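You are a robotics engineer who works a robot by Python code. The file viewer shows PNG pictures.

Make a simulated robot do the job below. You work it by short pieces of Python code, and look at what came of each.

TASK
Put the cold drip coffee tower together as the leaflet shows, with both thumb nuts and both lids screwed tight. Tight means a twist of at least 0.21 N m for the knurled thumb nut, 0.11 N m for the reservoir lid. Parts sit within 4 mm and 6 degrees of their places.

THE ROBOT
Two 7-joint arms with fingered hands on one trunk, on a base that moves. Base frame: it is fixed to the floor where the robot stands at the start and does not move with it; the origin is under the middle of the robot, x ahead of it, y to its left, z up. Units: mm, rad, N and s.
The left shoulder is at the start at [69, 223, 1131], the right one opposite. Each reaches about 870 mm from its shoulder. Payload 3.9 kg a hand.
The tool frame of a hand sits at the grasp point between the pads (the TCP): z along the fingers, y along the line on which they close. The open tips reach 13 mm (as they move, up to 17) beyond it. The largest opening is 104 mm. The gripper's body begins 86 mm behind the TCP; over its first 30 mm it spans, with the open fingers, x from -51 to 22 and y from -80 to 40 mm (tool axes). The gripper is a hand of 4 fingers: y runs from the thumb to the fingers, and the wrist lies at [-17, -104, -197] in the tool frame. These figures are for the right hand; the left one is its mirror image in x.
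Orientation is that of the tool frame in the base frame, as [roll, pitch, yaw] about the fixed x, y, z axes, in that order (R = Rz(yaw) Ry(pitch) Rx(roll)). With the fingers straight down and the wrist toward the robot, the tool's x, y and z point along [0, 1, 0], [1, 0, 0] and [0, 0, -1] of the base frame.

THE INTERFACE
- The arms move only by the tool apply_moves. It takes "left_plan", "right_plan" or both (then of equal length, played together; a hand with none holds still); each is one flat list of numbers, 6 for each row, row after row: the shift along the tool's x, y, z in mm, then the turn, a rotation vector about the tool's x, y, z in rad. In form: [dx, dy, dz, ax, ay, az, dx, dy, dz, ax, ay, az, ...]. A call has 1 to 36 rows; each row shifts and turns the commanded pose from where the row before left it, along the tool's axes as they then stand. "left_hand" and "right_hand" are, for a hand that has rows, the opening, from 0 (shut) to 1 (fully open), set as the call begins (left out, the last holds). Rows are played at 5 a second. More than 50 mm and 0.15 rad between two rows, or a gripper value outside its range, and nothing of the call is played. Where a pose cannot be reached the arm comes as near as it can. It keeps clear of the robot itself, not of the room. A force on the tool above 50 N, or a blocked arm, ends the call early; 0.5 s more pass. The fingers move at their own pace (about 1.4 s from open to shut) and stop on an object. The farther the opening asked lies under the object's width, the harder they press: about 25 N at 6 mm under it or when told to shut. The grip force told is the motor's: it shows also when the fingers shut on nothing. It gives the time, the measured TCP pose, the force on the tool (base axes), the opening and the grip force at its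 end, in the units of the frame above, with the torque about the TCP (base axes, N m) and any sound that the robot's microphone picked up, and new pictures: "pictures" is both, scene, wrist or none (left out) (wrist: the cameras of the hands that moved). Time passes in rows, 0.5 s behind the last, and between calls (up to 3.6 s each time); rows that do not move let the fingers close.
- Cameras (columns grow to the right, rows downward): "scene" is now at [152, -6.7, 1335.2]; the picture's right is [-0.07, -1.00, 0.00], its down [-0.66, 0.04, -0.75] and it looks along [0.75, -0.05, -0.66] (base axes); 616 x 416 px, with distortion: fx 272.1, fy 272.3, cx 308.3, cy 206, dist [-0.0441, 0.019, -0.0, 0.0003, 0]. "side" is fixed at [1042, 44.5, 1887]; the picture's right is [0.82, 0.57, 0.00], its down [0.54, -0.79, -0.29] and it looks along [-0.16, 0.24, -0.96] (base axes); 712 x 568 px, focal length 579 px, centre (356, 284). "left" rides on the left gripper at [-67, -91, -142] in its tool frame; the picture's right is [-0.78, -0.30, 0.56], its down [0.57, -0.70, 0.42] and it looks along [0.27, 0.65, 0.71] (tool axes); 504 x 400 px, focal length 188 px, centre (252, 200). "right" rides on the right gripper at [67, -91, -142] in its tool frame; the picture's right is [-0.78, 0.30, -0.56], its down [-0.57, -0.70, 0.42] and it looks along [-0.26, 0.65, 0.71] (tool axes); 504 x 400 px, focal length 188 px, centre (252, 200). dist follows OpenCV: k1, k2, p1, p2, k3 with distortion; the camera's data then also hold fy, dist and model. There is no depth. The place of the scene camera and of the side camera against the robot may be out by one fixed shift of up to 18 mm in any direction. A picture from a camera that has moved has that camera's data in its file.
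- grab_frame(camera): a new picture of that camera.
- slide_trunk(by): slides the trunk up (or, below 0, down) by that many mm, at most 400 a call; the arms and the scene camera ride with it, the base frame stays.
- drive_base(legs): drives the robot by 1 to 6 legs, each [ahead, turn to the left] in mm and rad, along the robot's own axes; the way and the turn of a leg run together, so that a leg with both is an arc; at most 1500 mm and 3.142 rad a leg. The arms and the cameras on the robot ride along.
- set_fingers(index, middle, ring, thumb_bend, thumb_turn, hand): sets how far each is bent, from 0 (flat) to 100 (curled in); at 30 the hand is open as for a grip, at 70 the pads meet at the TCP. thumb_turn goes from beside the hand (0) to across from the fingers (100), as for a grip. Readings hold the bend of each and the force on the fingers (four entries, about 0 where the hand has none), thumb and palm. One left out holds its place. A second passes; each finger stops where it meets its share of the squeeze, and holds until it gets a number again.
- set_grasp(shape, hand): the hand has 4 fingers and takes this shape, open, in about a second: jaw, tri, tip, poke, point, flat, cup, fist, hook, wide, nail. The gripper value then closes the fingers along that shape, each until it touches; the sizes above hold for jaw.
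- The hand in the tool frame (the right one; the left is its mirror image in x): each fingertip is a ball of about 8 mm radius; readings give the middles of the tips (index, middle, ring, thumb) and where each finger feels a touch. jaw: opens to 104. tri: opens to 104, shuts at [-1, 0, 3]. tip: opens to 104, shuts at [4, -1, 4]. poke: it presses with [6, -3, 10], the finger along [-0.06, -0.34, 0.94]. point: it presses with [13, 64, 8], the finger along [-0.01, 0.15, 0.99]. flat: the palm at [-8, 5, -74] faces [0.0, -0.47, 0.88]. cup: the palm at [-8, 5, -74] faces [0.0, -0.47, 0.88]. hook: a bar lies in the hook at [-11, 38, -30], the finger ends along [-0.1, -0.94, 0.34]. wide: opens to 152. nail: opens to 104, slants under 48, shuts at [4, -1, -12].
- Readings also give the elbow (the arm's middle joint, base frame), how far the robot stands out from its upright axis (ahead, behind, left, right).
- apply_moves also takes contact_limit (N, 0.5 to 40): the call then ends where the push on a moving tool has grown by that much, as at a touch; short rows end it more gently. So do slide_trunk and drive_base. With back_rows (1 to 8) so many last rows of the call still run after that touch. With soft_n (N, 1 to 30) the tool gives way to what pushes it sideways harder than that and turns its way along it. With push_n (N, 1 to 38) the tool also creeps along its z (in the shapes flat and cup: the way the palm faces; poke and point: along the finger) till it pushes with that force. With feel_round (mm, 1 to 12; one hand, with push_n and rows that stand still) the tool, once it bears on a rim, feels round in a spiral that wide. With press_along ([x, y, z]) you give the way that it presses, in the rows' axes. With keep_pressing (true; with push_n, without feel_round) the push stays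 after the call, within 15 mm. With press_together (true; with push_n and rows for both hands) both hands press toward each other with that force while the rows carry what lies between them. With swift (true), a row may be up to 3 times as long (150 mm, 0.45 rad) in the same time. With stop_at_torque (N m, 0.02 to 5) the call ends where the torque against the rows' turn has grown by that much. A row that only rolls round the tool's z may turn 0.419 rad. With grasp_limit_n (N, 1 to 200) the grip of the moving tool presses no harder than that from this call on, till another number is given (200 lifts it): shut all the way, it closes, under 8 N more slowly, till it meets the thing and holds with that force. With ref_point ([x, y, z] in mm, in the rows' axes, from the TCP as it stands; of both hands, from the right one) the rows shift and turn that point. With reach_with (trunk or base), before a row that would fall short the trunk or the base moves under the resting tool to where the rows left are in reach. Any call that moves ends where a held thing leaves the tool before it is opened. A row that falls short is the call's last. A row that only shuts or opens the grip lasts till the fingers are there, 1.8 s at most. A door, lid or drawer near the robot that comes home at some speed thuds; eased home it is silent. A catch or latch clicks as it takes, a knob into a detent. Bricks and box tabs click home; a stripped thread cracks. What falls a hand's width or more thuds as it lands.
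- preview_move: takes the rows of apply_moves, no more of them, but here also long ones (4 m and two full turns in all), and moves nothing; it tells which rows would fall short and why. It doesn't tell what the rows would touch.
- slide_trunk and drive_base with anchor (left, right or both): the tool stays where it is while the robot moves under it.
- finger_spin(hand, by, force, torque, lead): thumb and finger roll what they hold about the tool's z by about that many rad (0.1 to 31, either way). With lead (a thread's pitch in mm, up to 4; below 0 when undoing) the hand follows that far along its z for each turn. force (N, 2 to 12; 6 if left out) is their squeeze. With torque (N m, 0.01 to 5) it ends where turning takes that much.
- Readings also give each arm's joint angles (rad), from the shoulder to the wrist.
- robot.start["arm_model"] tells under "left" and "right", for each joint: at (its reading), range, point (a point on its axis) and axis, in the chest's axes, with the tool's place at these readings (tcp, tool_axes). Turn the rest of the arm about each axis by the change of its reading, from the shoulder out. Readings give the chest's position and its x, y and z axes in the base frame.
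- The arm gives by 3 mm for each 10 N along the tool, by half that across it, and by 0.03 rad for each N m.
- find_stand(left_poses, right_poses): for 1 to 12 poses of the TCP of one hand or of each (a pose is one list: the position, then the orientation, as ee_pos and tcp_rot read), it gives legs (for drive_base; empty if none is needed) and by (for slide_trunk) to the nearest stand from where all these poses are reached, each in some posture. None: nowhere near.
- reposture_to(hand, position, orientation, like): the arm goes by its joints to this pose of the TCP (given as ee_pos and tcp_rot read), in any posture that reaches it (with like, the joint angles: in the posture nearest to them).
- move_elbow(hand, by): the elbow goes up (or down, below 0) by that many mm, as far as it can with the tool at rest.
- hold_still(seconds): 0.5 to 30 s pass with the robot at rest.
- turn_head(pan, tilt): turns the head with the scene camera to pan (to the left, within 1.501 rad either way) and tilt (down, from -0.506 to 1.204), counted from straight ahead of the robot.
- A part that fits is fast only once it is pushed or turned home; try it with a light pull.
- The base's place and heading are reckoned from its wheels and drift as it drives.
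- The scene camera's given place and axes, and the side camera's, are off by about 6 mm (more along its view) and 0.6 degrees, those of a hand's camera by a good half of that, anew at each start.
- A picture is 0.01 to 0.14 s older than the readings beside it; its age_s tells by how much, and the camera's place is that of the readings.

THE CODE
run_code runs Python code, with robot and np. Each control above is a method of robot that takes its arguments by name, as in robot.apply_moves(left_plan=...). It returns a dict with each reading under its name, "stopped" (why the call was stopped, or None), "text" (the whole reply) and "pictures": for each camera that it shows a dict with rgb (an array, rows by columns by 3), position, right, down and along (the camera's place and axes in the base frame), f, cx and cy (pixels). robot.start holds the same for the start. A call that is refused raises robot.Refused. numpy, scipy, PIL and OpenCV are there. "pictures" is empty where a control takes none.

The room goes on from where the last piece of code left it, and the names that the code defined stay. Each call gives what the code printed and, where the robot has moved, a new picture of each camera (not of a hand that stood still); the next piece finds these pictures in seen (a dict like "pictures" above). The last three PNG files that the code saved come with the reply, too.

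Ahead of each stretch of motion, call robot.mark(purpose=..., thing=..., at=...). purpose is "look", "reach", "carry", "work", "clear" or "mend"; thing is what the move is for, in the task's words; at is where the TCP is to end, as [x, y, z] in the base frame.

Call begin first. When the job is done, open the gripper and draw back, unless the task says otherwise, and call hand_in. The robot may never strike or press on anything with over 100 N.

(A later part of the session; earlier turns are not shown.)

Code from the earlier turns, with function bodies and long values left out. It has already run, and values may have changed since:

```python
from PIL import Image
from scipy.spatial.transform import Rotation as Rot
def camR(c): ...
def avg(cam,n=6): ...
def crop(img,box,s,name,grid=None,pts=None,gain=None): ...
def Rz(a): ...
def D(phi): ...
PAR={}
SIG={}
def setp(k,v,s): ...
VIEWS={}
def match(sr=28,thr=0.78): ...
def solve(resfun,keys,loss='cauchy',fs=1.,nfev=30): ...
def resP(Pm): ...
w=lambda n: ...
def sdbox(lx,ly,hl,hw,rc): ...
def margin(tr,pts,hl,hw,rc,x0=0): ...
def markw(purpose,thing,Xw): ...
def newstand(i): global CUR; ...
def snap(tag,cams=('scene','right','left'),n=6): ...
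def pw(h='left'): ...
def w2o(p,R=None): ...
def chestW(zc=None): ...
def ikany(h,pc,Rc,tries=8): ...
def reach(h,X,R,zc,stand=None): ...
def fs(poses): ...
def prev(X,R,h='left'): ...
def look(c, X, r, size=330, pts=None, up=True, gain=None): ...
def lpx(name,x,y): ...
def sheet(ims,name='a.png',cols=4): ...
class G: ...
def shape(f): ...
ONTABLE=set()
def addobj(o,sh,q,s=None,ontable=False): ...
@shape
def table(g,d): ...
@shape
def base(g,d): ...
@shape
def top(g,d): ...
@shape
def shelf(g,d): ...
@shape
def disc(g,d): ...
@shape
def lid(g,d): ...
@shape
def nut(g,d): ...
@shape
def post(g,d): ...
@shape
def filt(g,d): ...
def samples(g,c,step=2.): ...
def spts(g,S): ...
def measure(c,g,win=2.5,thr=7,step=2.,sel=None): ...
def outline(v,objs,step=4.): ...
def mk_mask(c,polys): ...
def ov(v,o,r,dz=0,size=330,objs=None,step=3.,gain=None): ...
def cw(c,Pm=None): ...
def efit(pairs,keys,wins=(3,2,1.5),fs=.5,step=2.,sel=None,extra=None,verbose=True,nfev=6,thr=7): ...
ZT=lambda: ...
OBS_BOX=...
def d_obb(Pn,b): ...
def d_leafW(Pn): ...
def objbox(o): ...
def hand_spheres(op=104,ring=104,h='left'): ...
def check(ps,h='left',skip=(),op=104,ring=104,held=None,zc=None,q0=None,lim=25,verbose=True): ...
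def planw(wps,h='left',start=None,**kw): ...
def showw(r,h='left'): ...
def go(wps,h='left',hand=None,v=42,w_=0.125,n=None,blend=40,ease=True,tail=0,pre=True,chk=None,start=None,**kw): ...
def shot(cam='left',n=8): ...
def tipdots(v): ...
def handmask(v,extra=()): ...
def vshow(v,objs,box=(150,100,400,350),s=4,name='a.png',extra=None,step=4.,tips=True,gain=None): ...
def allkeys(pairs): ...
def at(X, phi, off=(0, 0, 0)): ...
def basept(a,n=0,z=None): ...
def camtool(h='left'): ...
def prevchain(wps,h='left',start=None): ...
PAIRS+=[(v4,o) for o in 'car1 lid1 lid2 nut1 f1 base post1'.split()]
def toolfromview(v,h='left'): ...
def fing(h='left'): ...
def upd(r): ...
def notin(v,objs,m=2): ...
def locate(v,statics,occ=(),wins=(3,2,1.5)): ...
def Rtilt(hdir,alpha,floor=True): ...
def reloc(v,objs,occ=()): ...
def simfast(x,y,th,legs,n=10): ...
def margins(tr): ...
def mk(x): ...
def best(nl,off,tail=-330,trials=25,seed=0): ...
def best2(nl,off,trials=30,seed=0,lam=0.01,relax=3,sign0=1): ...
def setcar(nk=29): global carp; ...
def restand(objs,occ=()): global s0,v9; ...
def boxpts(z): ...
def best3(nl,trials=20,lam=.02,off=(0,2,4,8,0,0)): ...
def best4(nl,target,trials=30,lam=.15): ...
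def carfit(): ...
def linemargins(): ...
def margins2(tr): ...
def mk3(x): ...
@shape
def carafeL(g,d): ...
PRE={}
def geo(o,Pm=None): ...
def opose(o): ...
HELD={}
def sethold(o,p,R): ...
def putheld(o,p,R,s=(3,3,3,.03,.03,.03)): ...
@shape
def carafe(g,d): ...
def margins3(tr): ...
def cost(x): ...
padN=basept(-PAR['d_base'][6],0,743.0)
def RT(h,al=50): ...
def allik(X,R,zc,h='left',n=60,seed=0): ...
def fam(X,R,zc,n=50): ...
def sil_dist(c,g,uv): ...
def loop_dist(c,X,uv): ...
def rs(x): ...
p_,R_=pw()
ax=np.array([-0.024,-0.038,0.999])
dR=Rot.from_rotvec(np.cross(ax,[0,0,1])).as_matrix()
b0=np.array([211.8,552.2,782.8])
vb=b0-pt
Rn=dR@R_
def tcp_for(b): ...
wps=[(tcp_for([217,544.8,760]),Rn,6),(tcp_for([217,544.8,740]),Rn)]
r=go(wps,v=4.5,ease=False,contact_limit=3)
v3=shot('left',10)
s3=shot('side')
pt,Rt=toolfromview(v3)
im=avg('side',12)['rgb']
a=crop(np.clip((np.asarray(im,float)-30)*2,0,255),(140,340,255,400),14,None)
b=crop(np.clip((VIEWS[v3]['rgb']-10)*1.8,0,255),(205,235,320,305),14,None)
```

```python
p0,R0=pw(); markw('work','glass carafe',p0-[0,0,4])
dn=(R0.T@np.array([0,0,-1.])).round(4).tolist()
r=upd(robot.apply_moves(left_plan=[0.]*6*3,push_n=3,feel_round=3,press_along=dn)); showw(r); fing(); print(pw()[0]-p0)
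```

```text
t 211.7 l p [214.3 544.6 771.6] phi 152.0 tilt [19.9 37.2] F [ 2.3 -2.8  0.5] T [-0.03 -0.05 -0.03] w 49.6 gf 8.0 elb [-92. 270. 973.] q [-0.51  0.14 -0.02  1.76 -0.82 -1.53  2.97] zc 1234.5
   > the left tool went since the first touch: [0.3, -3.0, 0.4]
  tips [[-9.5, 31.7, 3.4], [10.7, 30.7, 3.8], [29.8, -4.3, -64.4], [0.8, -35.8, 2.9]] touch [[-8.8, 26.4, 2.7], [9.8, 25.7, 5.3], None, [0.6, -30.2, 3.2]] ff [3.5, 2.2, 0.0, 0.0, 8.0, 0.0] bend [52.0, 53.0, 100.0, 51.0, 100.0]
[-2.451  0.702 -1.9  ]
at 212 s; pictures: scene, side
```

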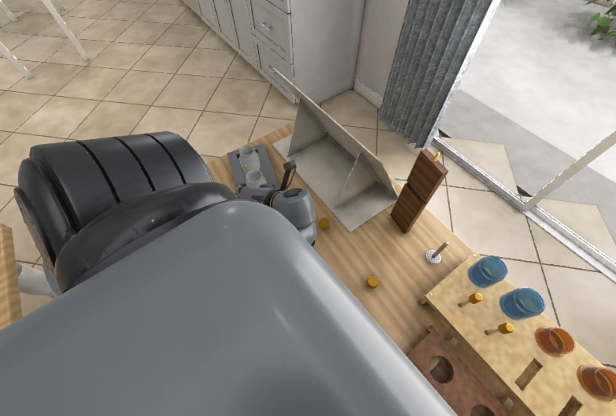

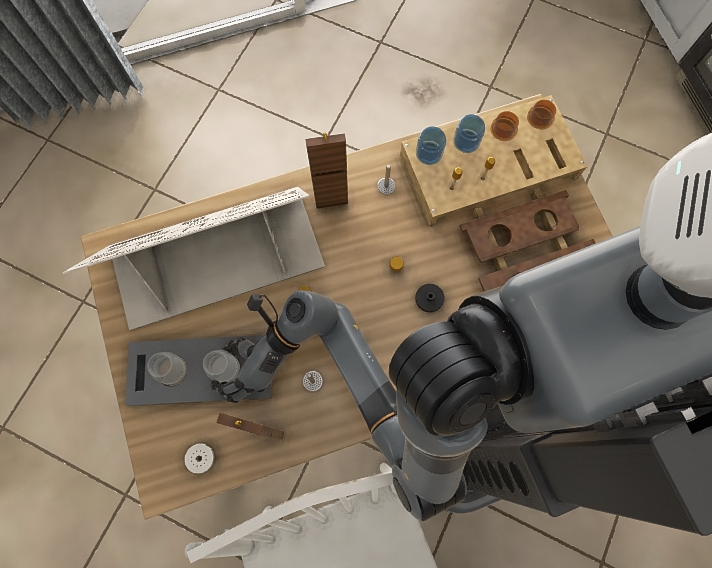

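```python
v4=shot('left',12); s4=shot('side'); handmask(v4,[[(222,175),(300,175),(300,295),(222,295)]])
locate(v4,['base'],occ=['car1','post1'])
pt,Rt=toolfromview(v4); print(pt,pw()[0],Rot.from_matrix(Rt@pw()[1].T).as_rotvec())
a=vshow(v4,['car2','car1','base'],(210,155,385,305),5,None,tips=False,step=3); b=vshow(s4,['car2','car1','base'],(140,335,250,425),750/90,None,step=3)
Image.fromarray(np.hstack([a[:750],b[:750]])).save('a.png')
sheet([look(v,padN+[0,0,35],70,600) for v in (v4,s4,shot('scene'))],'b.png',3)
```

```text
view L71 [-1.313  2.426  3.56  -0.005 -0.01   0.001] {'base': (386, 0.22)}
[213.961 547.171 775.096] [214.327 544.623 771.6  ] [-0.005 -0.011  0.   ]
at 212 s; pictures: a.png, b.png
```

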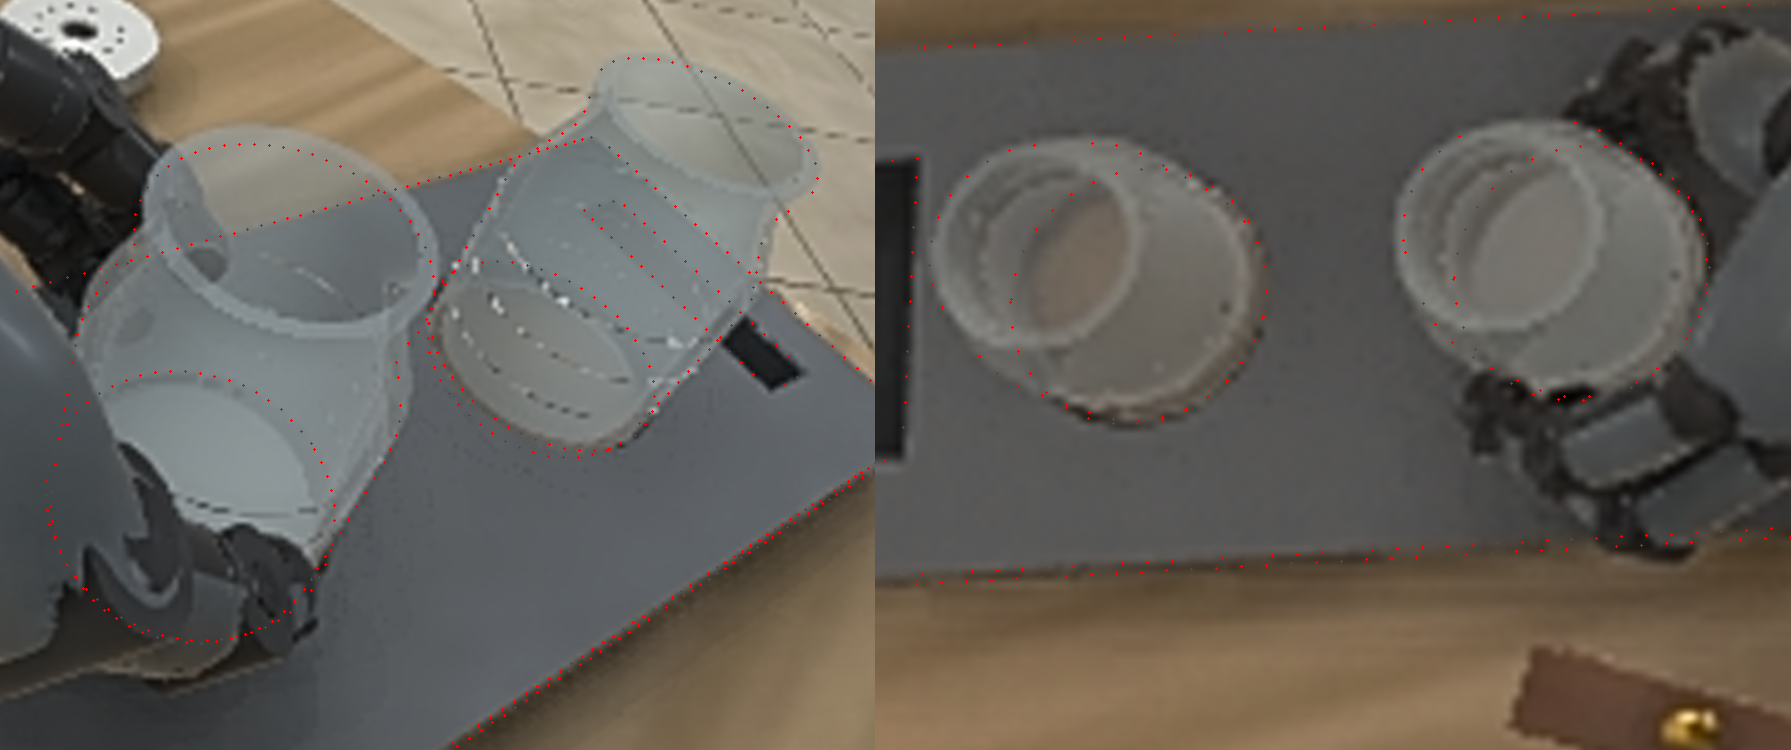

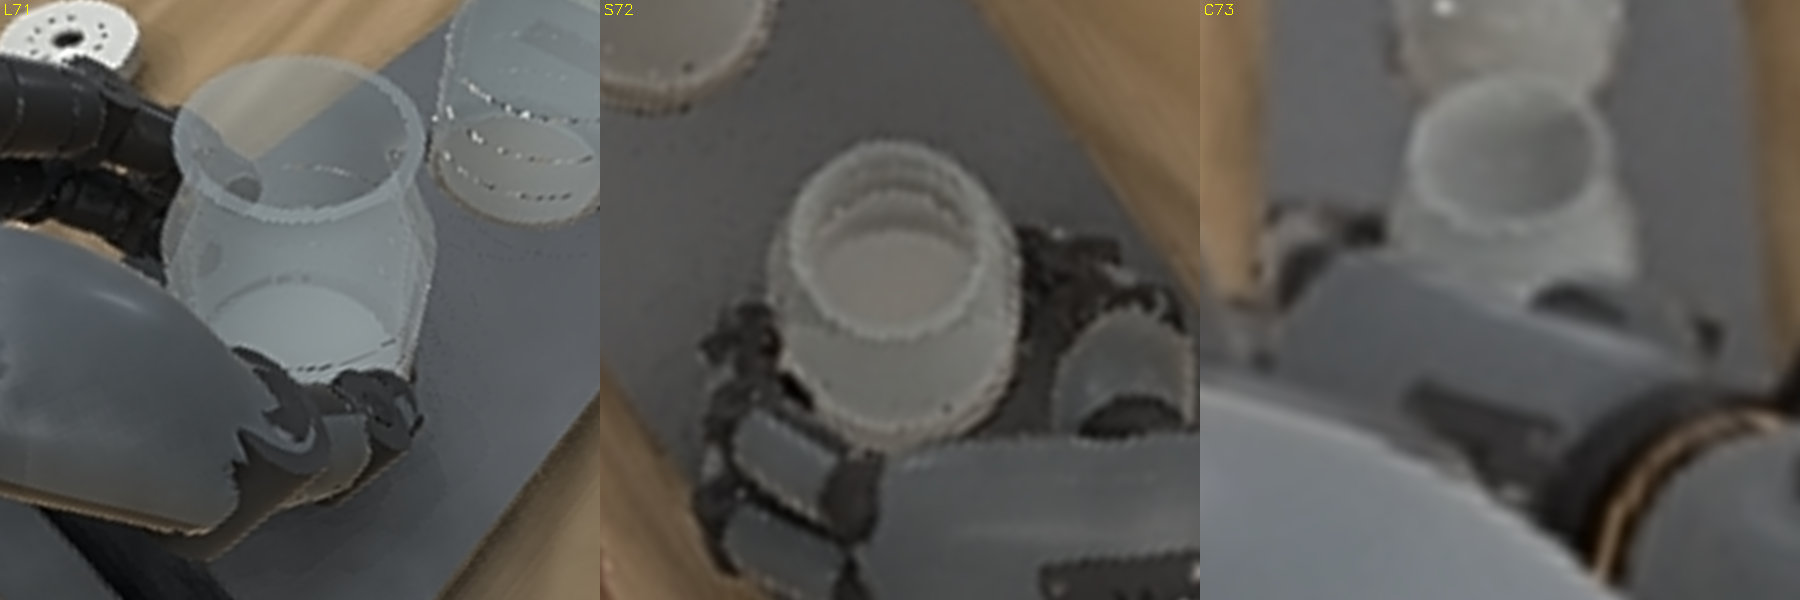

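```python
p0,R0=pw(); markw('clear','glass carafe',p0+[0,0,195])
r=go([(p0+[1.5,-1,3],R0)],hand=0.78,n=3,ease=False,pre=False); fing()
r=upd(robot.slide_trunk(by=195)); showw(r)
v5=shot('left',12); s5=shot('side'); handmask(v5)
locate(v5,['base','f1'],occ=['car1','car2','post1'])
a=vshow(v5,['car2','car1','base'],(180,255,320,375),6.25,None,tips=False,step=4); b=vshow(s5,['car2','car1','base'],(140,335,250,425),750/90,None,step=3)
Image.fromarray(np.hstack([a[:750],b[:750]])).save('a.png')
```

```text
t 212.8 l p [214.8 547.4 774.4] phi 152.2 tilt [19.7 37.4] F [-0.3 -0.2 -0.4] T [ 0.04 -0.04 -0.02] w 77.7 gf 0.1 elb [-90. 268. 972.] q [-0.51  0.14 -0.02  1.77 -0.82 -1.54  2.96] zc 1234.6
  tips [[-10.7, 46.8, 3.6], [11.5, 45.7, 3.6], [29.4, -7.1, -59.5], [0.3, -48.7, 3.2]] touch None ff [0.0, 0.1, 0.0, 0.0, 0.1, 0.1] bend [40.0, 41.0, 98.0, 41.0, 99.0]
t 215.7 l p [215.1 546.  970.2] phi 152.0 tilt [19.8 37.3] F [-0.2  0.5 -0.3] T [ 0.03 -0.01  0.  ] w 79.1 gf 0.1 elb [ -89.  272. 1165.] q [-0.51  0.14 -0.02  1.78 -0.82 -1.54  2.96] zc 1429.2
  view L74 [-1.874 -0.554  2.431  0.001 -0.004  0.002] {'base': (339, 0.15), 'f1': (64, 0.18)}
at 216 s; pictures: scene, right, left, side, a.png
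```

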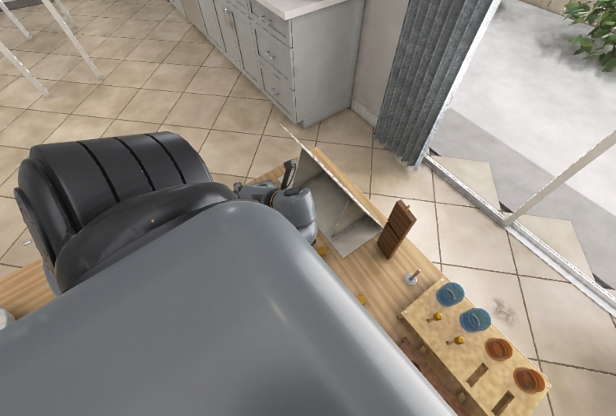

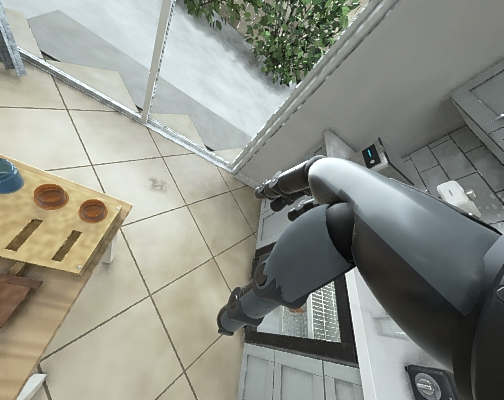

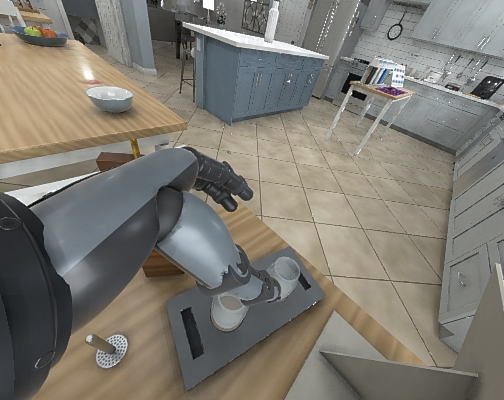

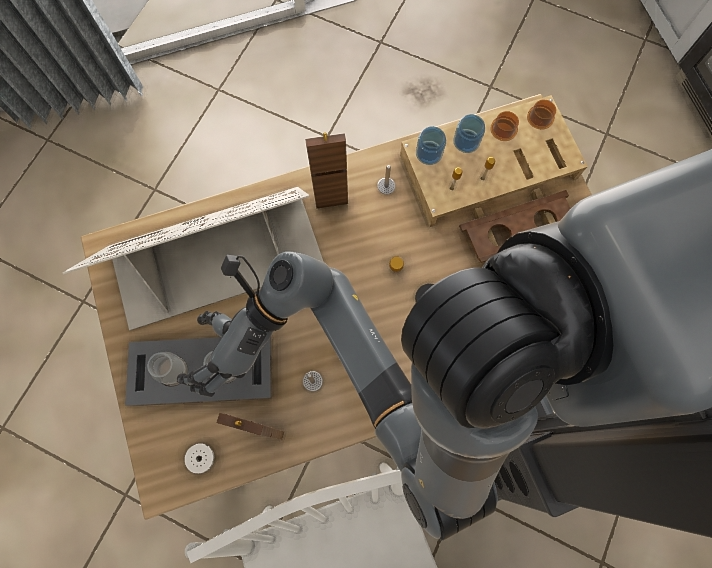

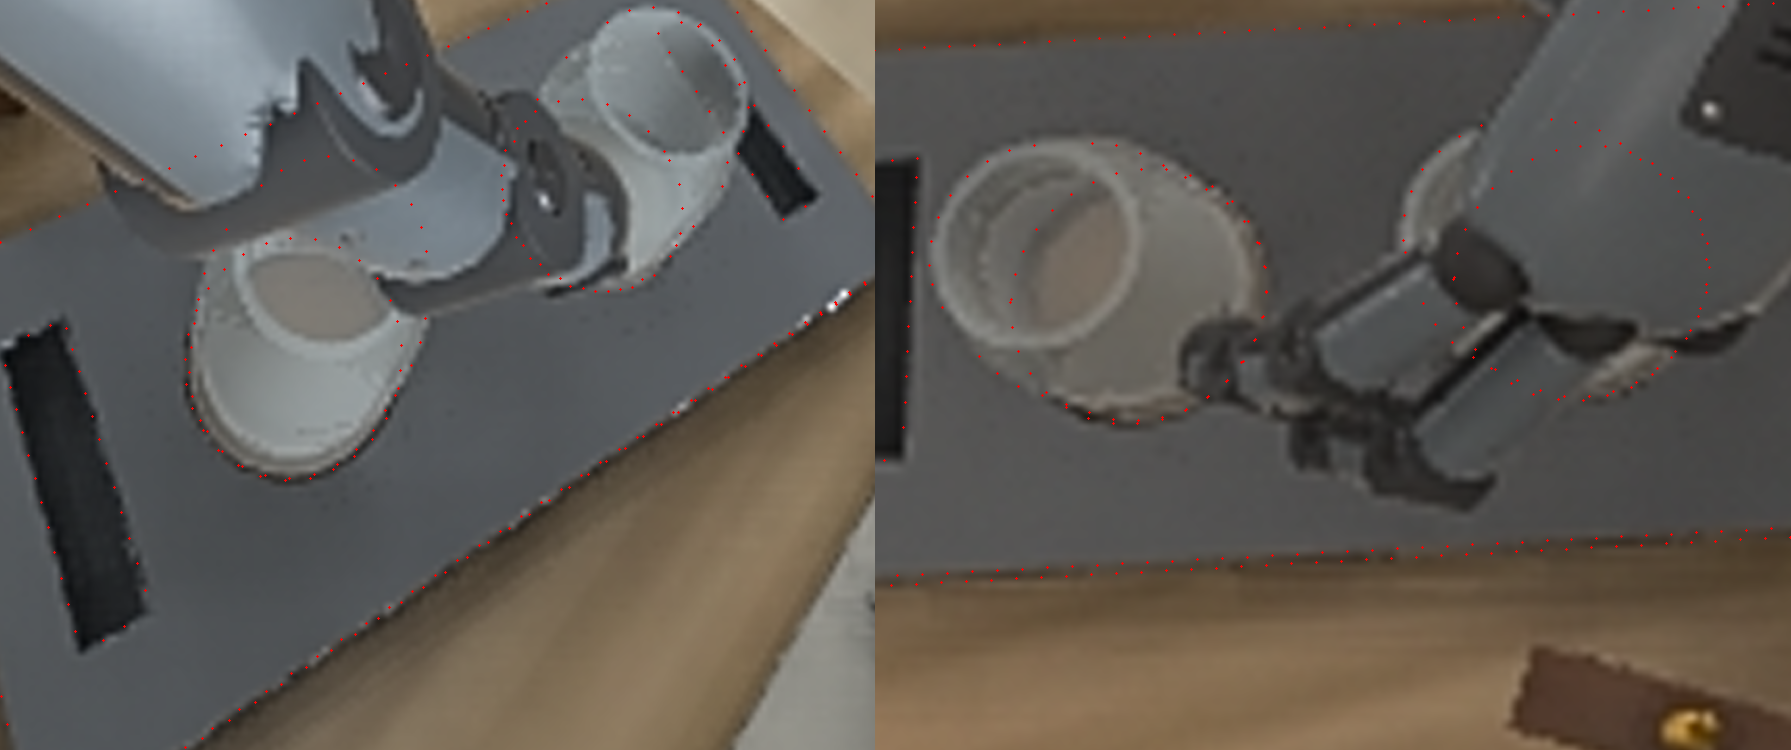

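```python
q2=PAR['o_post2']; ph2=np.degrees(q2[3])-180; top2=np.r_[q2[:2],ZT()+PAR['d_post'][2]]
pre2=at(top2+[0,0,55],ph2,(5,0,0))
wps=[(np.array([280,420,1060.]),Rtilt(170,18,False),100),(pre2+[-40,10,25],D(ph2+15),40),(pre2,ph2)]
rows,ps=planw(wps,w=0.14); check(ps,op=104,ring=104,lim=45)
markw('reach','post',at(top2-[0,0,25],ph2,(5,0,0)))
r=upd(robot.set_grasp(shape='jaw',hand='left'))
r=go(wps,w_=0.14,hand=0.45,grasp_limit_n=25); fing()
v6=shot('left',12); handmask(v6); s6=shot('side')
vshow(v6,['post2','f2','table'],(120,100,420,400),4,'a.png',step=6)
```

```text
rows 23 ikfail [] q [ 0.21  0.9  -0.7   2.06  0.37 -1.05  0.77] elbow [ 102.  459. 1246.] near {('hand', 'post1'): (22, 0), ('hand', 'post2'): (42, 20)}
t 222.1 l p [ 492.4  229.9 1047.4] phi -9.8 tilt [ 0.1 -0. ] F [-0.5  0.2  0. ] T [-0.02 -0.01 -0.01] w 46.1 gf 0.0 elb [ 102.  461. 1246.] q [ 0.2   0.91 -0.69  2.06  0.38 -1.04  0.76] zc 1429.7
  tips [[-9.0, 31.1, 4.2], [11.4, 31.3, 4.5], [32.1, 30.8, 0.0], [0.1, -31.8, 3.5]] touch None ff [0.0, 0.1, 0.0, 0.0, 0.0, 0.1] bend [52.0, 52.0, 52.0, 52.0, 100.0]
at 222 s; pictures: scene, left, side, a.png
```

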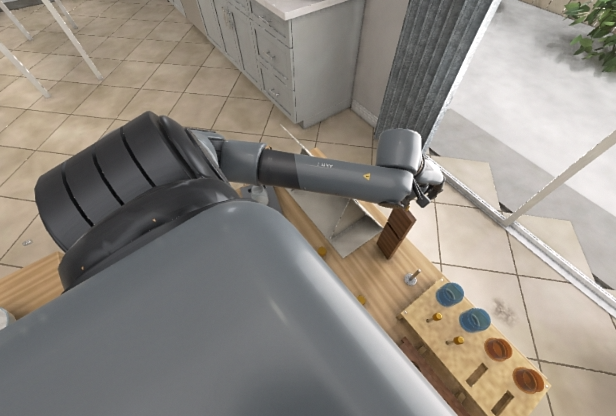

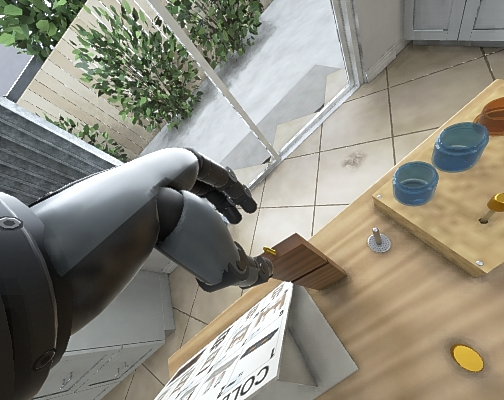

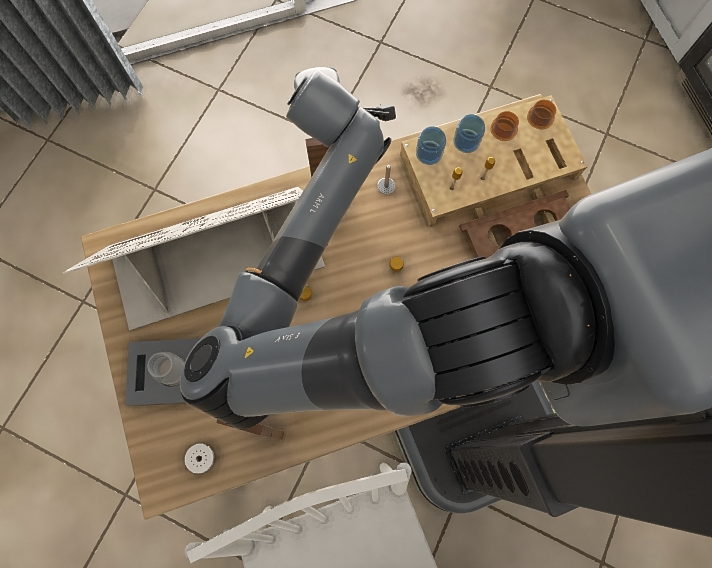

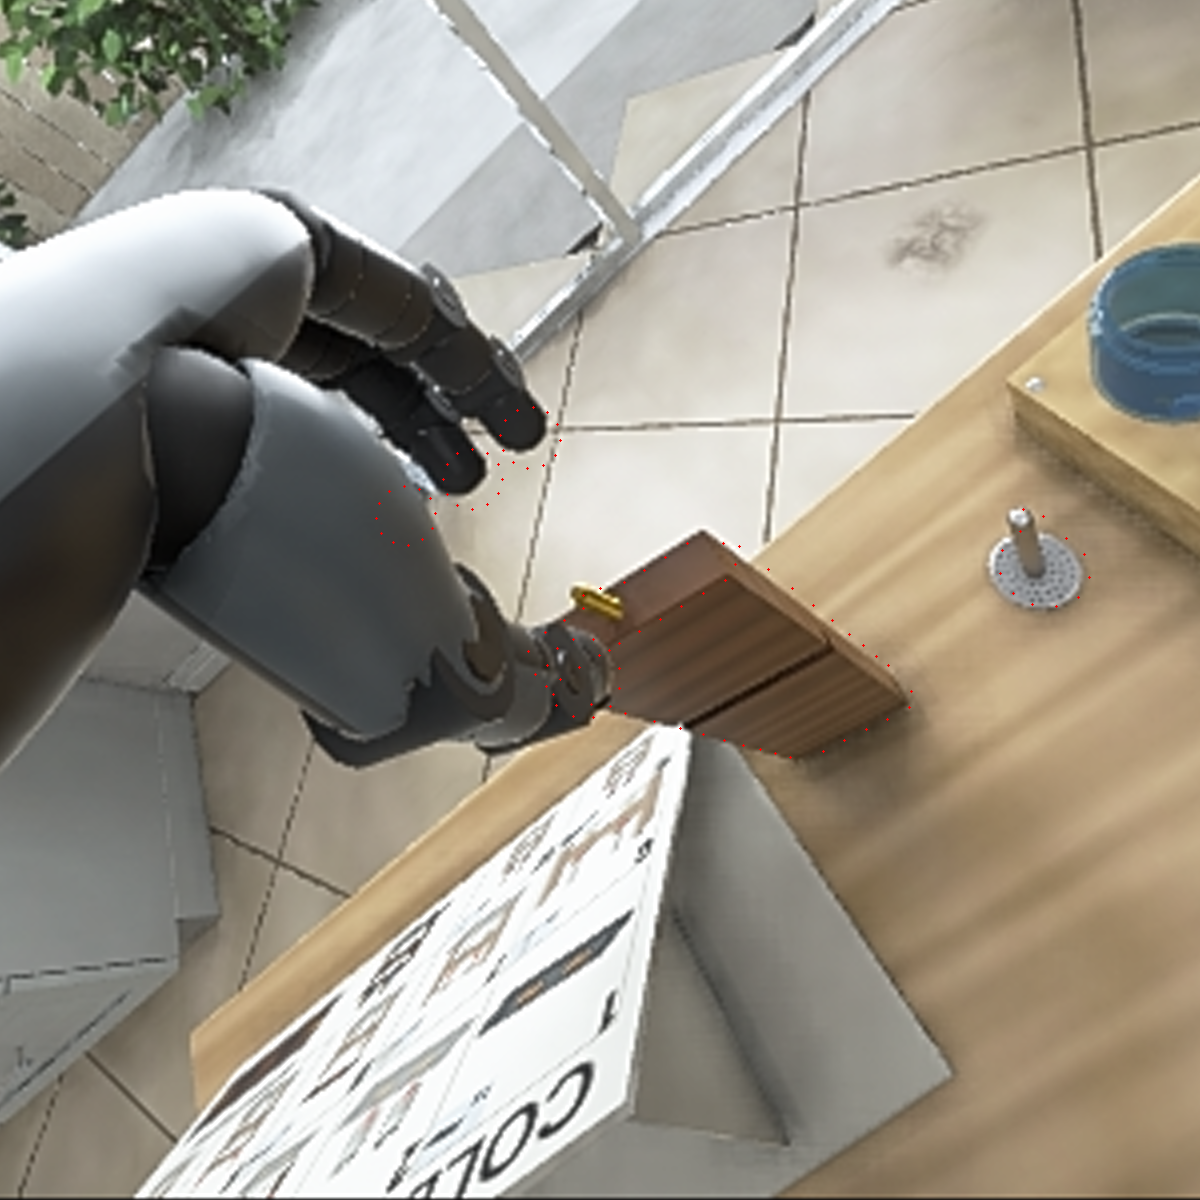

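```python
import time,copy
PAR_bak=copy.deepcopy(PAR)
newp=[('L65','base'),('L65','f1'),('L67','base'),('L69','base'),('L71','base'),('L74','base'),('L74','f1'),('L76','post2'),('L76','f2'),('L76','nut2'),('L63','f2'),('L63','post2')]
handmask('L63',[[(222,175),(300,175),(300,290),(222,290)],[(0,90),(120,180),(0,200)]]); handmask('L76',[[(150,400),(285,280),(296,280),(290,400)]])
for v in ('L63','L65','L67','L69','L71','L74','L76'): PAR['v_'+v]=np.zeros(6); SIG['v_'+v]=(np.zeros(6),np.array([.8,.8,.8,.002,.002,.002]))
for v in ('L67','L69','L71','L74'): PAR['v_'+v]=PAR_bak['v_'+v].copy()
PAR['v_L65']=PAR_bak['v_L65'].copy()
sel={(v,'base'):notin(v,['car1','car2','post1']) for v in ('L67','L69','L71','L74')}; sel[('L65','base')]=notin('L65',['car1','post1'])
old=[p for p in PAIRS if p[1]!='car1']
print(efit([('L76','post2'),('L76','f2'),('L76','nut2')],['v_L76'],wins=(6,4,2.5),verbose=False),PAR['v_L76'])
print(efit([('L63','post2'),('L63','f2')],['v_L63'],wins=(5,3,2),verbose=False),PAR['v_L63'])
t0=time.time(); P2=old+newp; ks=allkeys(P2); print(len(ks))
st=efit(P2,ks,wins=(1.5,),sel=sel,verbose=False,fs=.4,nfev=8,step=3.); print(time.time()-t0)
for k in ks:
    if k.startswith(('cam','st25','o_','d_')) or k in('v_L63','v_L65','v_L67','v_L69','v_L71','v_L74','v_L76'): print(k,PAR[k].round(4 if k[0] in 'cv' else 2),(PAR[k]-PAR_bak[k]).round(2)[:3])
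print({k:st[k] for k in newp if k in st})
```

```text
{('L76', 'post2'): (100, 0.22), ('L76', 'f2'): (36, 0.16), ('L76', 'nut2'): (48, 1.16)} [-0.416 -0.765 -0.132 -0.006  0.005  0.001]
{('L63', 'post2'): (21, 0.51), ('L63', 'f2'): (31, 0.79)} [ 0.497 -0.757  0.075 -0.008 -0.004 -0.002]
63
10.107367277145386
cam_side [ 3.812  0.587  9.491 -0.005 -0.002 -0.006] [ 1.79 -0.23  6.  ]
cam_scene [ 0.776 10.698  4.177 -0.005 -0.01  -0.004] [-0.33  2.4   3.26]
cam_left [ 0.58   1.226  2.069 -0.006  0.001 -0.003] [1.73 1.67 2.7 ]
cam_right [-0.716 -5.627  5.955  0.005 -0.007 -0.001] [-2.73  0.09  3.07]
d_table [ 595.76 1077.09   26.81] [-0.34 -0.75 -0.08]
o_table [296.8  226.22 725.28   0.  ] [ 1.41 -1.37 -3.28]
d_base [280.03 124.04  21.75 113.92  70.75  16.58  52.05  30.01] [-0.28 -0.03 -0.04]
o_base [231.76 593.05   0.     1.29] [ 0.42 -1.78  0.  ]
d_top [255.51  84.7    1.73  51.82  25.05 113.91   3.82] [-0.22 -0.04  0.2 ]
o_top [ 184.88 -123.62  759.89    1.57] [ 2.36 -1.38 -3.35]
d_shelf [224.78  41.6  -34.58 243.46 -49.12   0.29  51.79  24.83] [-0.22  0.09 -0.03]
o_shelf [ 296.76 -123.26  760.16    1.57] [ 2.29 -1.06 -3.24]
d_disc [26.91 15.53  0.35  5.19] [-0.05  0.09  0.08]
o_disc1 [ 69.71 636.07  -0.  ] [ 0.47 -2.3   0.  ]
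o_disc2 [ 79.44 -46.17   0.  ] [ 2.23 -1.68 -0.  ]
d_lid [29.4  11.11] [-0.03  0.05]
o_lid1 [181.52 295.17   0.  ] [ 1.25 -1.69 -0.  ]
o_lid2 [223.96 108.69  -0.  ] [ 1.72 -1.41  0.  ]
d_nut [14.12 21.58  6.74] [ 0.05 -0.07  0.27]
o_nut1 [313.72 349.49   0.  ] [ 0.95 -1.48 -0.  ]
o_nut2 [312.48 149.1   -0.  ] [ 1.64 -1.24  0.  ]
d_filt [19.02  3.92  4.83 84.08] [-0.08 -0.03  0.  ]
o_f1 [139.92 388.9    0.  ] [ 1.   -1.94 -0.  ]
o_f2 [493.35 107.21   0.  ] [ 1.46 -0.69 -0.  ]
d_post [ 69.1   15.06 263.61   2.24  20.68] [-0.04 -0.04 -0.22]
o_post1 [ 78.92 503.82   0.     2.54] [ 0.85 -2.11 -0.  ]
o_post2 [493.6  232.84  -0.     2.97] [ 1.18 -0.78 -0.  ]
cam_iside [-0.005 -0.   ] [-0.  0.]
st25 [-23.47  12.91   0.05] [ 0.84 -4.14  0.  ]
v_L63 [ 0.554 -0.759  0.088 -0.002 -0.003  0.   ] [ 0.55 -0.76  0.09]
v_L65 [-0.139 -0.021  1.219  0.002  0.002 -0.001] [-0.13 -0.02  0.1 ]
v_L67 [-2.049  0.819  4.234 -0.002 -0.002 -0.001] [ 0.13 -0.05 -0.49]
v_L69 [-1.593  2.403  3.185 -0.004 -0.003  0.   ] [ 0.18 -0.19 -0.53]
v_L71 [-1.052  2.231  3.052 -0.004 -0.005  0.   ] [ 0.26 -0.19 -0.51]
v_L74 [-1.771 -0.411  1.994  0.001 -0.001  0.001] [ 0.1   0.14 -0.44]
v_L76 [-0.384 -0.797 -0.027 -0.002  0.002 -0.002] [-0.38 -0.8  -0.03]
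{('L65', 'base'): (244, 0.13), ('L65', 'f1'): (40, 0.16), ('L67', 'base'): (264, 0.14), ('L69', 'base'): (248, 0.14), ('L71', 'base'): (257, 0.21), ('L74', 'base'): (227, 0.18), ('L74', 'f1'): (42, 0.17), ('L76', 'post2'): (67, 0.12), ('L76', 'f2'): (24, 0.17), ('L76', 'nut2'): (32, 0.26), ('L63', 'f2'): (22, 0.31), ('L63', 'post2'): (15, 0.31)}
at 222 s; pictures: none, as the robot has not moved
```

```python
setp('cam_ileft',[0,0],[.005,.003]); ks=allkeys(P2)
for it in range(3):
    st=efit(P2,ks,wins=(1.5,),sel=sel,verbose=False,fs=.4,nfev=25,step=3.)
    print(PAR['cam_left'].round(4),PAR['cam_ileft'],PAR['o_table'],PAR['st25'])
for k in ks:
    if k.startswith('v_L'): print(k,PAR[k].round(4),SIG[k][1][[0,3]])
for v in ('L65','L67','L69','L71','L74','L76'): 
    c=VIEWS[v]; S_=c['ST']; Rr=Rot.from_euler('xyz',S_['left_tcp_rot']).as_matrix(); print(v,(Rr.T@(np.array(c['position'])-S_['left_ee_pos'])).round(1),(camR(c)@Rr).round(3)[2],c['f'])
```

```text
[ 2.509  1.54   3.935 -0.007  0.001 -0.003] [-0.     0.001] [295.949 226.37  722.023   0.003] [-25.984  11.569   0.052]
[ 2.524  1.54   3.974 -0.007  0.001 -0.003] [-0.     0.001] [296.003 226.278 721.932   0.003] [-25.839  11.348   0.052]
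[ 2.536  1.509  3.94  -0.007  0.001 -0.003] [-0.     0.001] [295.986 226.426 722.037   0.003] [-25.868  11.489   0.052]
v_L0 [ 0.142  0.835  0.511 -0.     0.001  0.001] [0.6   0.001]
v_L1 [ 0.392 -0.404 -0.027 -0.001 -0.     0.   ] [0.6   0.001]
v_L3 [-0.296  0.302 -0.382  0.002  0.001 -0.001] [0.6   0.001]
v_L4 [ 0.389  0.249 -0.53   0.001  0.001  0.001] [0.6   0.001]
v_L5 [-0.237 -0.152 -1.056  0.     0.002 -0.001] [0.6   0.001]
v_L6 [ 0.297  0.049  0.465 -0.001 -0.002  0.001] [0.6   0.001]
v_L11 [ 0.68   0.242  0.309 -0.    -0.001 -0.002] [0.6   0.001]
v_L13 [-0.733  0.207 -0.441 -0.001  0.    -0.   ] [0.6   0.001]
v_L16 [ 0.128 -0.82  -0.011  0.002 -0.001 -0.001] [0.6   0.001]
v_L63 [ 0.634 -0.161  0.104 -0.001 -0.002  0.001] [0.8   0.002]
v_L65 [-0.017 -0.35  -0.115  0.001 -0.001 -0.001] [0.8   0.002]
v_L67 [-0.781 -0.579  1.449 -0.    -0.002 -0.002] [0.8   0.002]
v_L69 [-0.287  0.913  0.27  -0.002 -0.003 -0.   ] [0.8   0.002]
v_L71 [ 0.499  0.775  0.179 -0.002 -0.004  0.   ] [0.8   0.002]
v_L74 [-0.425 -0.93  -0.007 -0.    -0.001  0.001] [0.8   0.002]
v_L76 [ 0.356  0.315  0.647 -0.     0.001 -0.002] [0.8   0.002]
L65 [ -68.7  -90.8 -142.8] [0.265 0.651 0.712] 187.9
L67 [ -67.1  -92.1 -141. ] [0.266 0.649 0.713] 187.9
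L69 [ -67.4  -90.5 -143.5] [0.265 0.647 0.715] 187.9
L71 [ -68.   -89.8 -142.2] [0.265 0.648 0.714] 187.9
L74 [ -68.1  -90.9 -140.4] [0.265 0.649 0.713] 187.9
L76 [ -67.9  -90.3 -141.6] [0.267 0.648 0.714] 187.9
at 222 s; pictures: none, as the robot has not moved
```

```python
PAIRS=P2; SEL=sel
for k in ks:
    if k.startswith(('o_','d_')): print(k,PAR[k].round(2))
OBS_BOX['table']=((296,227,708),(298,538,14.5),0)
for k in ('rack','foot','gus1','gus2'): c_,h_,y_=OBS_BOX[k]; OBS_BOX[k]=((c_[0]+1,c_[1]-1,c_[2]-6),h_,y_)
ONTABLE.discard('car1'); ONTABLE.discard('car2')
setp('o_car1',basept(52.05,0,ZT()+14.4),[2,2,3]); setp('o_car2',basept(-52.05,0,ZT()+14.4),[2,2,3])
a=vshow('L76',['post2','f2'],(200,165,400,305),4.5,None,step=5)
b=vshow('L71',['car2','car1','base'],(200,155,400,295),4.5,None,step=4)
Image.fromarray(np.hstack([a,b])).save('a.png')
```

```text
d_table [ 596.33 1077.78   26.65]
o_table [295.99 226.43 722.04   0.  ]
d_base [280.06 124.13  21.73 113.98  70.91  16.61  52.09  30.05]
o_base [230.69 593.45   0.     1.29]
d_top [255.64  84.75   1.76  51.88  25.09 113.94   3.81]
o_top [ 184.1  -123.67  756.72    1.57]
d_shelf [224.9   41.63 -34.6  243.53 -49.13   0.28  51.8   24.84]
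o_shelf [ 296.06 -123.25  757.06    1.57]
d_disc [26.92 15.61  0.36  5.18]
o_disc1 [ 68.52 636.43   0.  ]
o_disc2 [ 78.57 -46.21   0.  ]
d_lid [29.41 11.17]
o_lid1 [180.55 295.4    0.  ]
o_lid2 [223.14 108.82  -0.  ]
d_nut [14.41 21.29  7.3 ]
o_nut1 [312.93 349.72   0.  ]
o_nut2 [311.68 149.34  -0.  ]
d_filt [19.08  3.78  4.85 84.23]
o_f1 [138.9 389.2   0. ]
o_f2 [492.71 107.4    0.  ]
d_post [ 69.14  15.07 263.82   2.22  20.67]
o_post1 [ 77.8  504.12   0.     2.55]
o_post2 [492.83 233.13  -0.     2.97]
at 222 s; pictures: a.png
```

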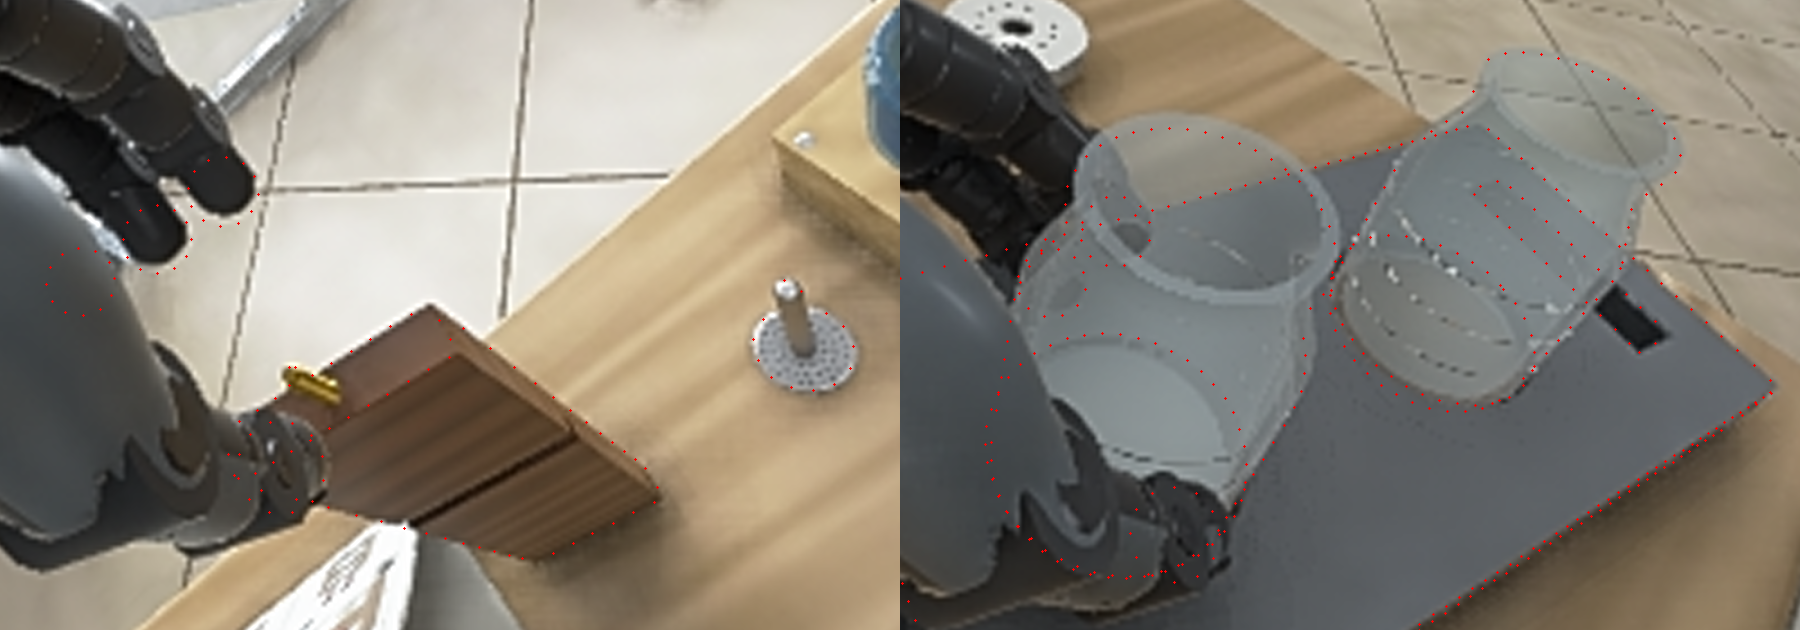

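```python
q2=PAR['o_post2']; ph2=np.degrees(q2[3])-180; top2=np.r_[q2[:2],ZT()+PAR['d_post'][2]]
pt,Rt=toolfromview('L76'); print(pt-pw()[0])
g2=at(top2-[0,0,27],ph2,(6,-0.3,0)); markw('reach','post',g2)
r=go([(g2+[0,0,45],ph2,20),(g2,ph2)],v=25,hand=0.34)
r=go([(g2,ph2)],n=3,ease=False,hand=0.085,grasp_limit_n=20,pre=False,start=(g2,D(ph2))); fing()
```

```text
[ 0.505 -0.567  0.325]
t 223.6 l p [491.9 225.6 957.5] phi -9.6 tilt [-0.2 -0. ] F [0.7 0.8 0.6] T [0.03 0.02 0.02] w 35.2 gf 0.0 elb [  90.  428. 1218.] q [ 0.17  0.78 -0.77  1.82  0.24 -0.86  0.75] zc 1429.7
t 225.0 l p [492.  225.8 957.9] phi -9.6 tilt [-0.1 -0. ] F [-0.4 -0.4 -0.2] T [-0.01 -0.04  0.  ] w 13.6 gf 19.8 elb [  90.  428. 1218.] q [ 0.16  0.78 -0.77  1.82  0.24 -0.86  0.75] zc 1429.7
  tips [[-8.3, 14.3, 4.4], [10.6, 14.2, 2.8], [31.1, 13.6, 1.1], [0.1, -12.7, 1.5]] touch [[-8.0, 9.1, 3.8], [10.7, 7.6, 3.2], [29.6, 6.9, 0.4], [-0.2, -7.9, 2.1]] ff [10.3, 3.7, 3.2, 0.1, 17.1, 0.0] bend [66.0, 66.0, 66.0, 65.0, 100.0]
at 225 s; pictures: scene, left, side
```

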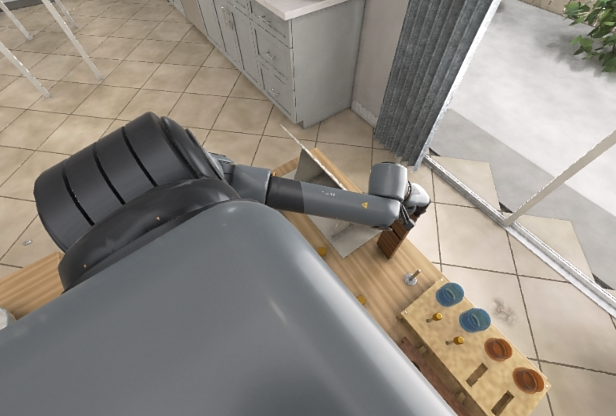

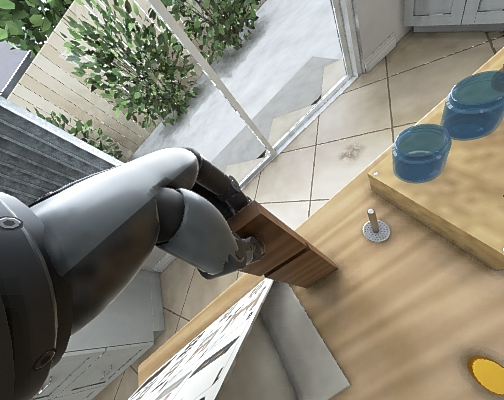

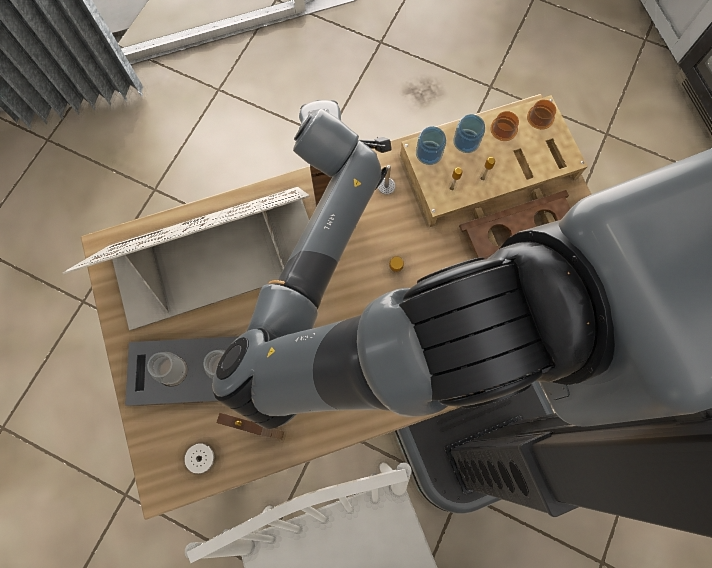

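```python
v7=shot('left',10); handmask(v7,[[(150,400),(262,275),(280,275),(270,400)]])
locate(v7,['f2','post2'])
pt,Rt=toolfromview(v7); sethold('post2',pt,Rt); print(HELD['post2'])
heldp=(np.array([[6+x,0,z] for x in(-27,0,27) for z in np.linspace(-20,228,14)]),np.full(42,10.))
phB=np.degrees(PAR['o_base'][3]); slotF=basept(PAR['d_base'][3]); tb=HELD['post2'][0]
pS=at(slotF+[0,0,28],phB,tb); print(pS)
p0=pw()[0]
wps=[(p0+[0,0,45],ph2,25),(np.array([335,215,1080.]),15,90),(np.array([285,420,1082.]),50,80),(np.r_[pS[:2],1082]+[0,0,0],phB,22),(pS,phB)]
markw('carry','post',pS-[0,0,45])
r=go(wps,v=32,w_=0.1,chk=dict(op=15,ring=15,held=heldp,skip=('post2','table'),lim=45)); fing()
```

```text
view L78 [ 1.42   2.456 -1.904 -0.002 -0.    -0.003] {'f2': (46, 0.23), 'post2': (89, 0.19)}
(array([  7.444,  -1.73 , 236.569]), array([[-0.   , -1.   , -0.006],
       [-1.   ,  0.   , -0.   ],
       [ 0.   ,  0.006, -1.   ]]))
[ 269.374  702.756 1008.336]
rows 26 ikfail [7, 8, 9, 10, 11, 12] q [-0.45  0.74  0.3   1.69  0.24 -1.11  1.15] elbow [ -74.  429. 1236.] near {('held', 'foot'): (28, 0), ('held', 'leaflet'): (21, 0), ('held', 'gus1'): (45, 11), ('held', 'car2'): (26, 17), ('held', 'car1'): (19, 23), ('held', 'base'): (27, 25)}
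t 230.8 l p [ 269.1  703.4 1010. ] phi 73.9 tilt [0.1 0. ] F [ 0.3 -0.1 -1.1] T [ 0.03 -0.01 -0.01] w 13.1 gf 19.6 elb [ -47.  386. 1193.] q [-0.32  0.52  0.46  1.67  0.12 -1.16  0.91] zc 1429.2
  tips [[-8.3, 14.3, 4.4], [10.6, 14.2, 2.8], [30.7, 12.0, 1.1], [0.1, -12.7, 1.5]] touch [[-8.8, 8.6, 3.9], [10.9, 7.3, 3.8], [30.1, 7.0, 0.7], [-0.1, -8.3, 2.9]] ff [10.2, 3.1, 2.9, 0.0, 16.2, 0.0] bend [66.0, 66.0, 66.0, 65.0, 100.0]
at 231 s; pictures: scene, left, side
```

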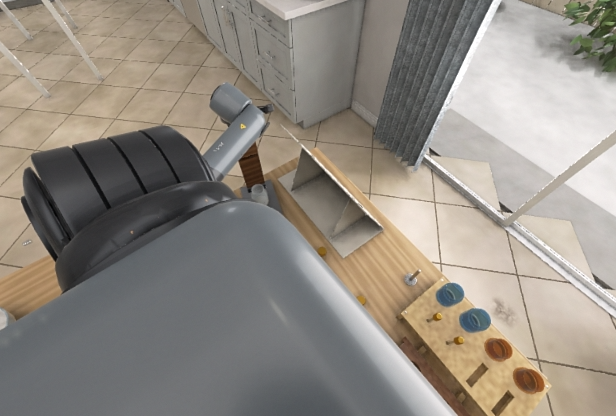

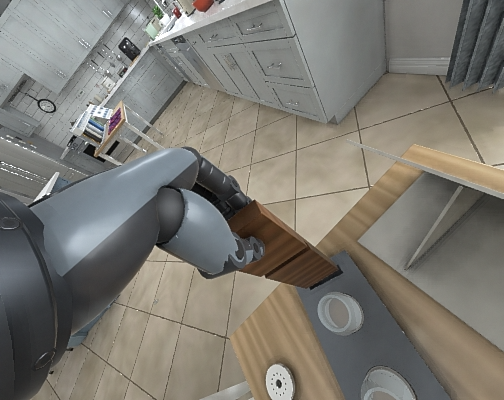

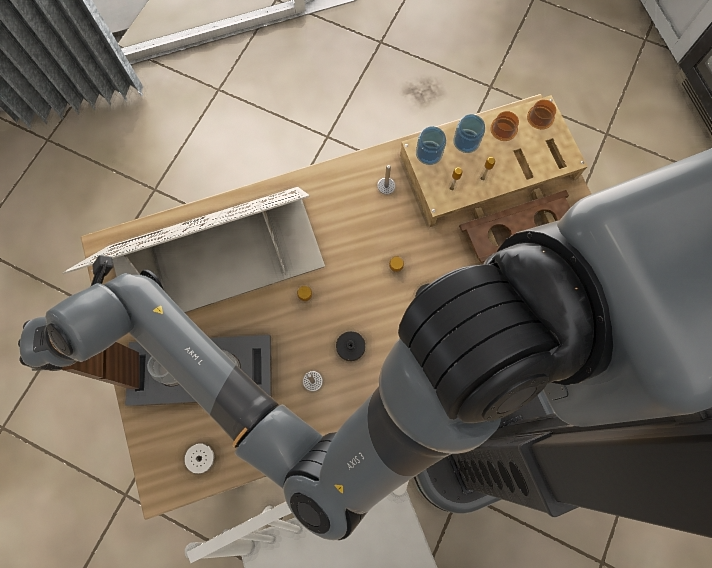

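```python
v8=shot('left',12); s8=shot('side'); handmask(v8)
putheld('post2',*pw())
locate(v8,['base','disc1'],occ=['car1','car2','post2'])
pt,Rt=toolfromview(v8); print(pt-pw()[0],Rot.from_matrix(Rt@pw()[1].T).as_rotvec()); putheld('post2',pt,Rt,s=(3,3,2,.02,.02,.02))
mk_mask(VIEWS[s8],[[(0,250),(150,250),(175,290),(300,430),(230,450),(150,360),(120,335),(90,365),(0,375)]])
print(efit([(v8,'post2'),(s8,'post2')],['o_post2'],wins=(3,2,1.5),fs=.4))
po,Ro=opose('post2'); Rb_=Rz(PAR['o_base'][3]); print('foot in base frame',Rb_.T@(po-slotF),'axes',(Rb_.T@Ro).round(3))
a=vshow(v8,['post2','base','car1','car2'],(230,185,420,400),4.5,None,step=5,tips=False)
b=vshow(s8,['post2','base','car1'],(70,310,180,417.5),9,None,step=4)
Image.fromarray(np.hstack([a[:960],b[:960]])).save('a.png')
```

```text
view L79 [-0.403  0.37   0.54  -0.002 -0.003 -0.002] {'base': (321, 0.16), 'disc1': (50, 0.16)}
[-0.753  0.463 -0.908] [-0.004 -0.003 -0.001]
  o_post2 [261.654 703.308 767.836   0.052  -0.004   0.001]
{('L79', 'post2'): (106, 0.07), ('S80', 'post2'): (72, 0.12)}
foot in base frame [ 0.158  0.134 24.069] axes [[-0.999  0.047  0.006]
 [-0.047 -0.999 -0.   ]
 [ 0.006 -0.     1.   ]]
at 231 s; pictures: a.png
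```

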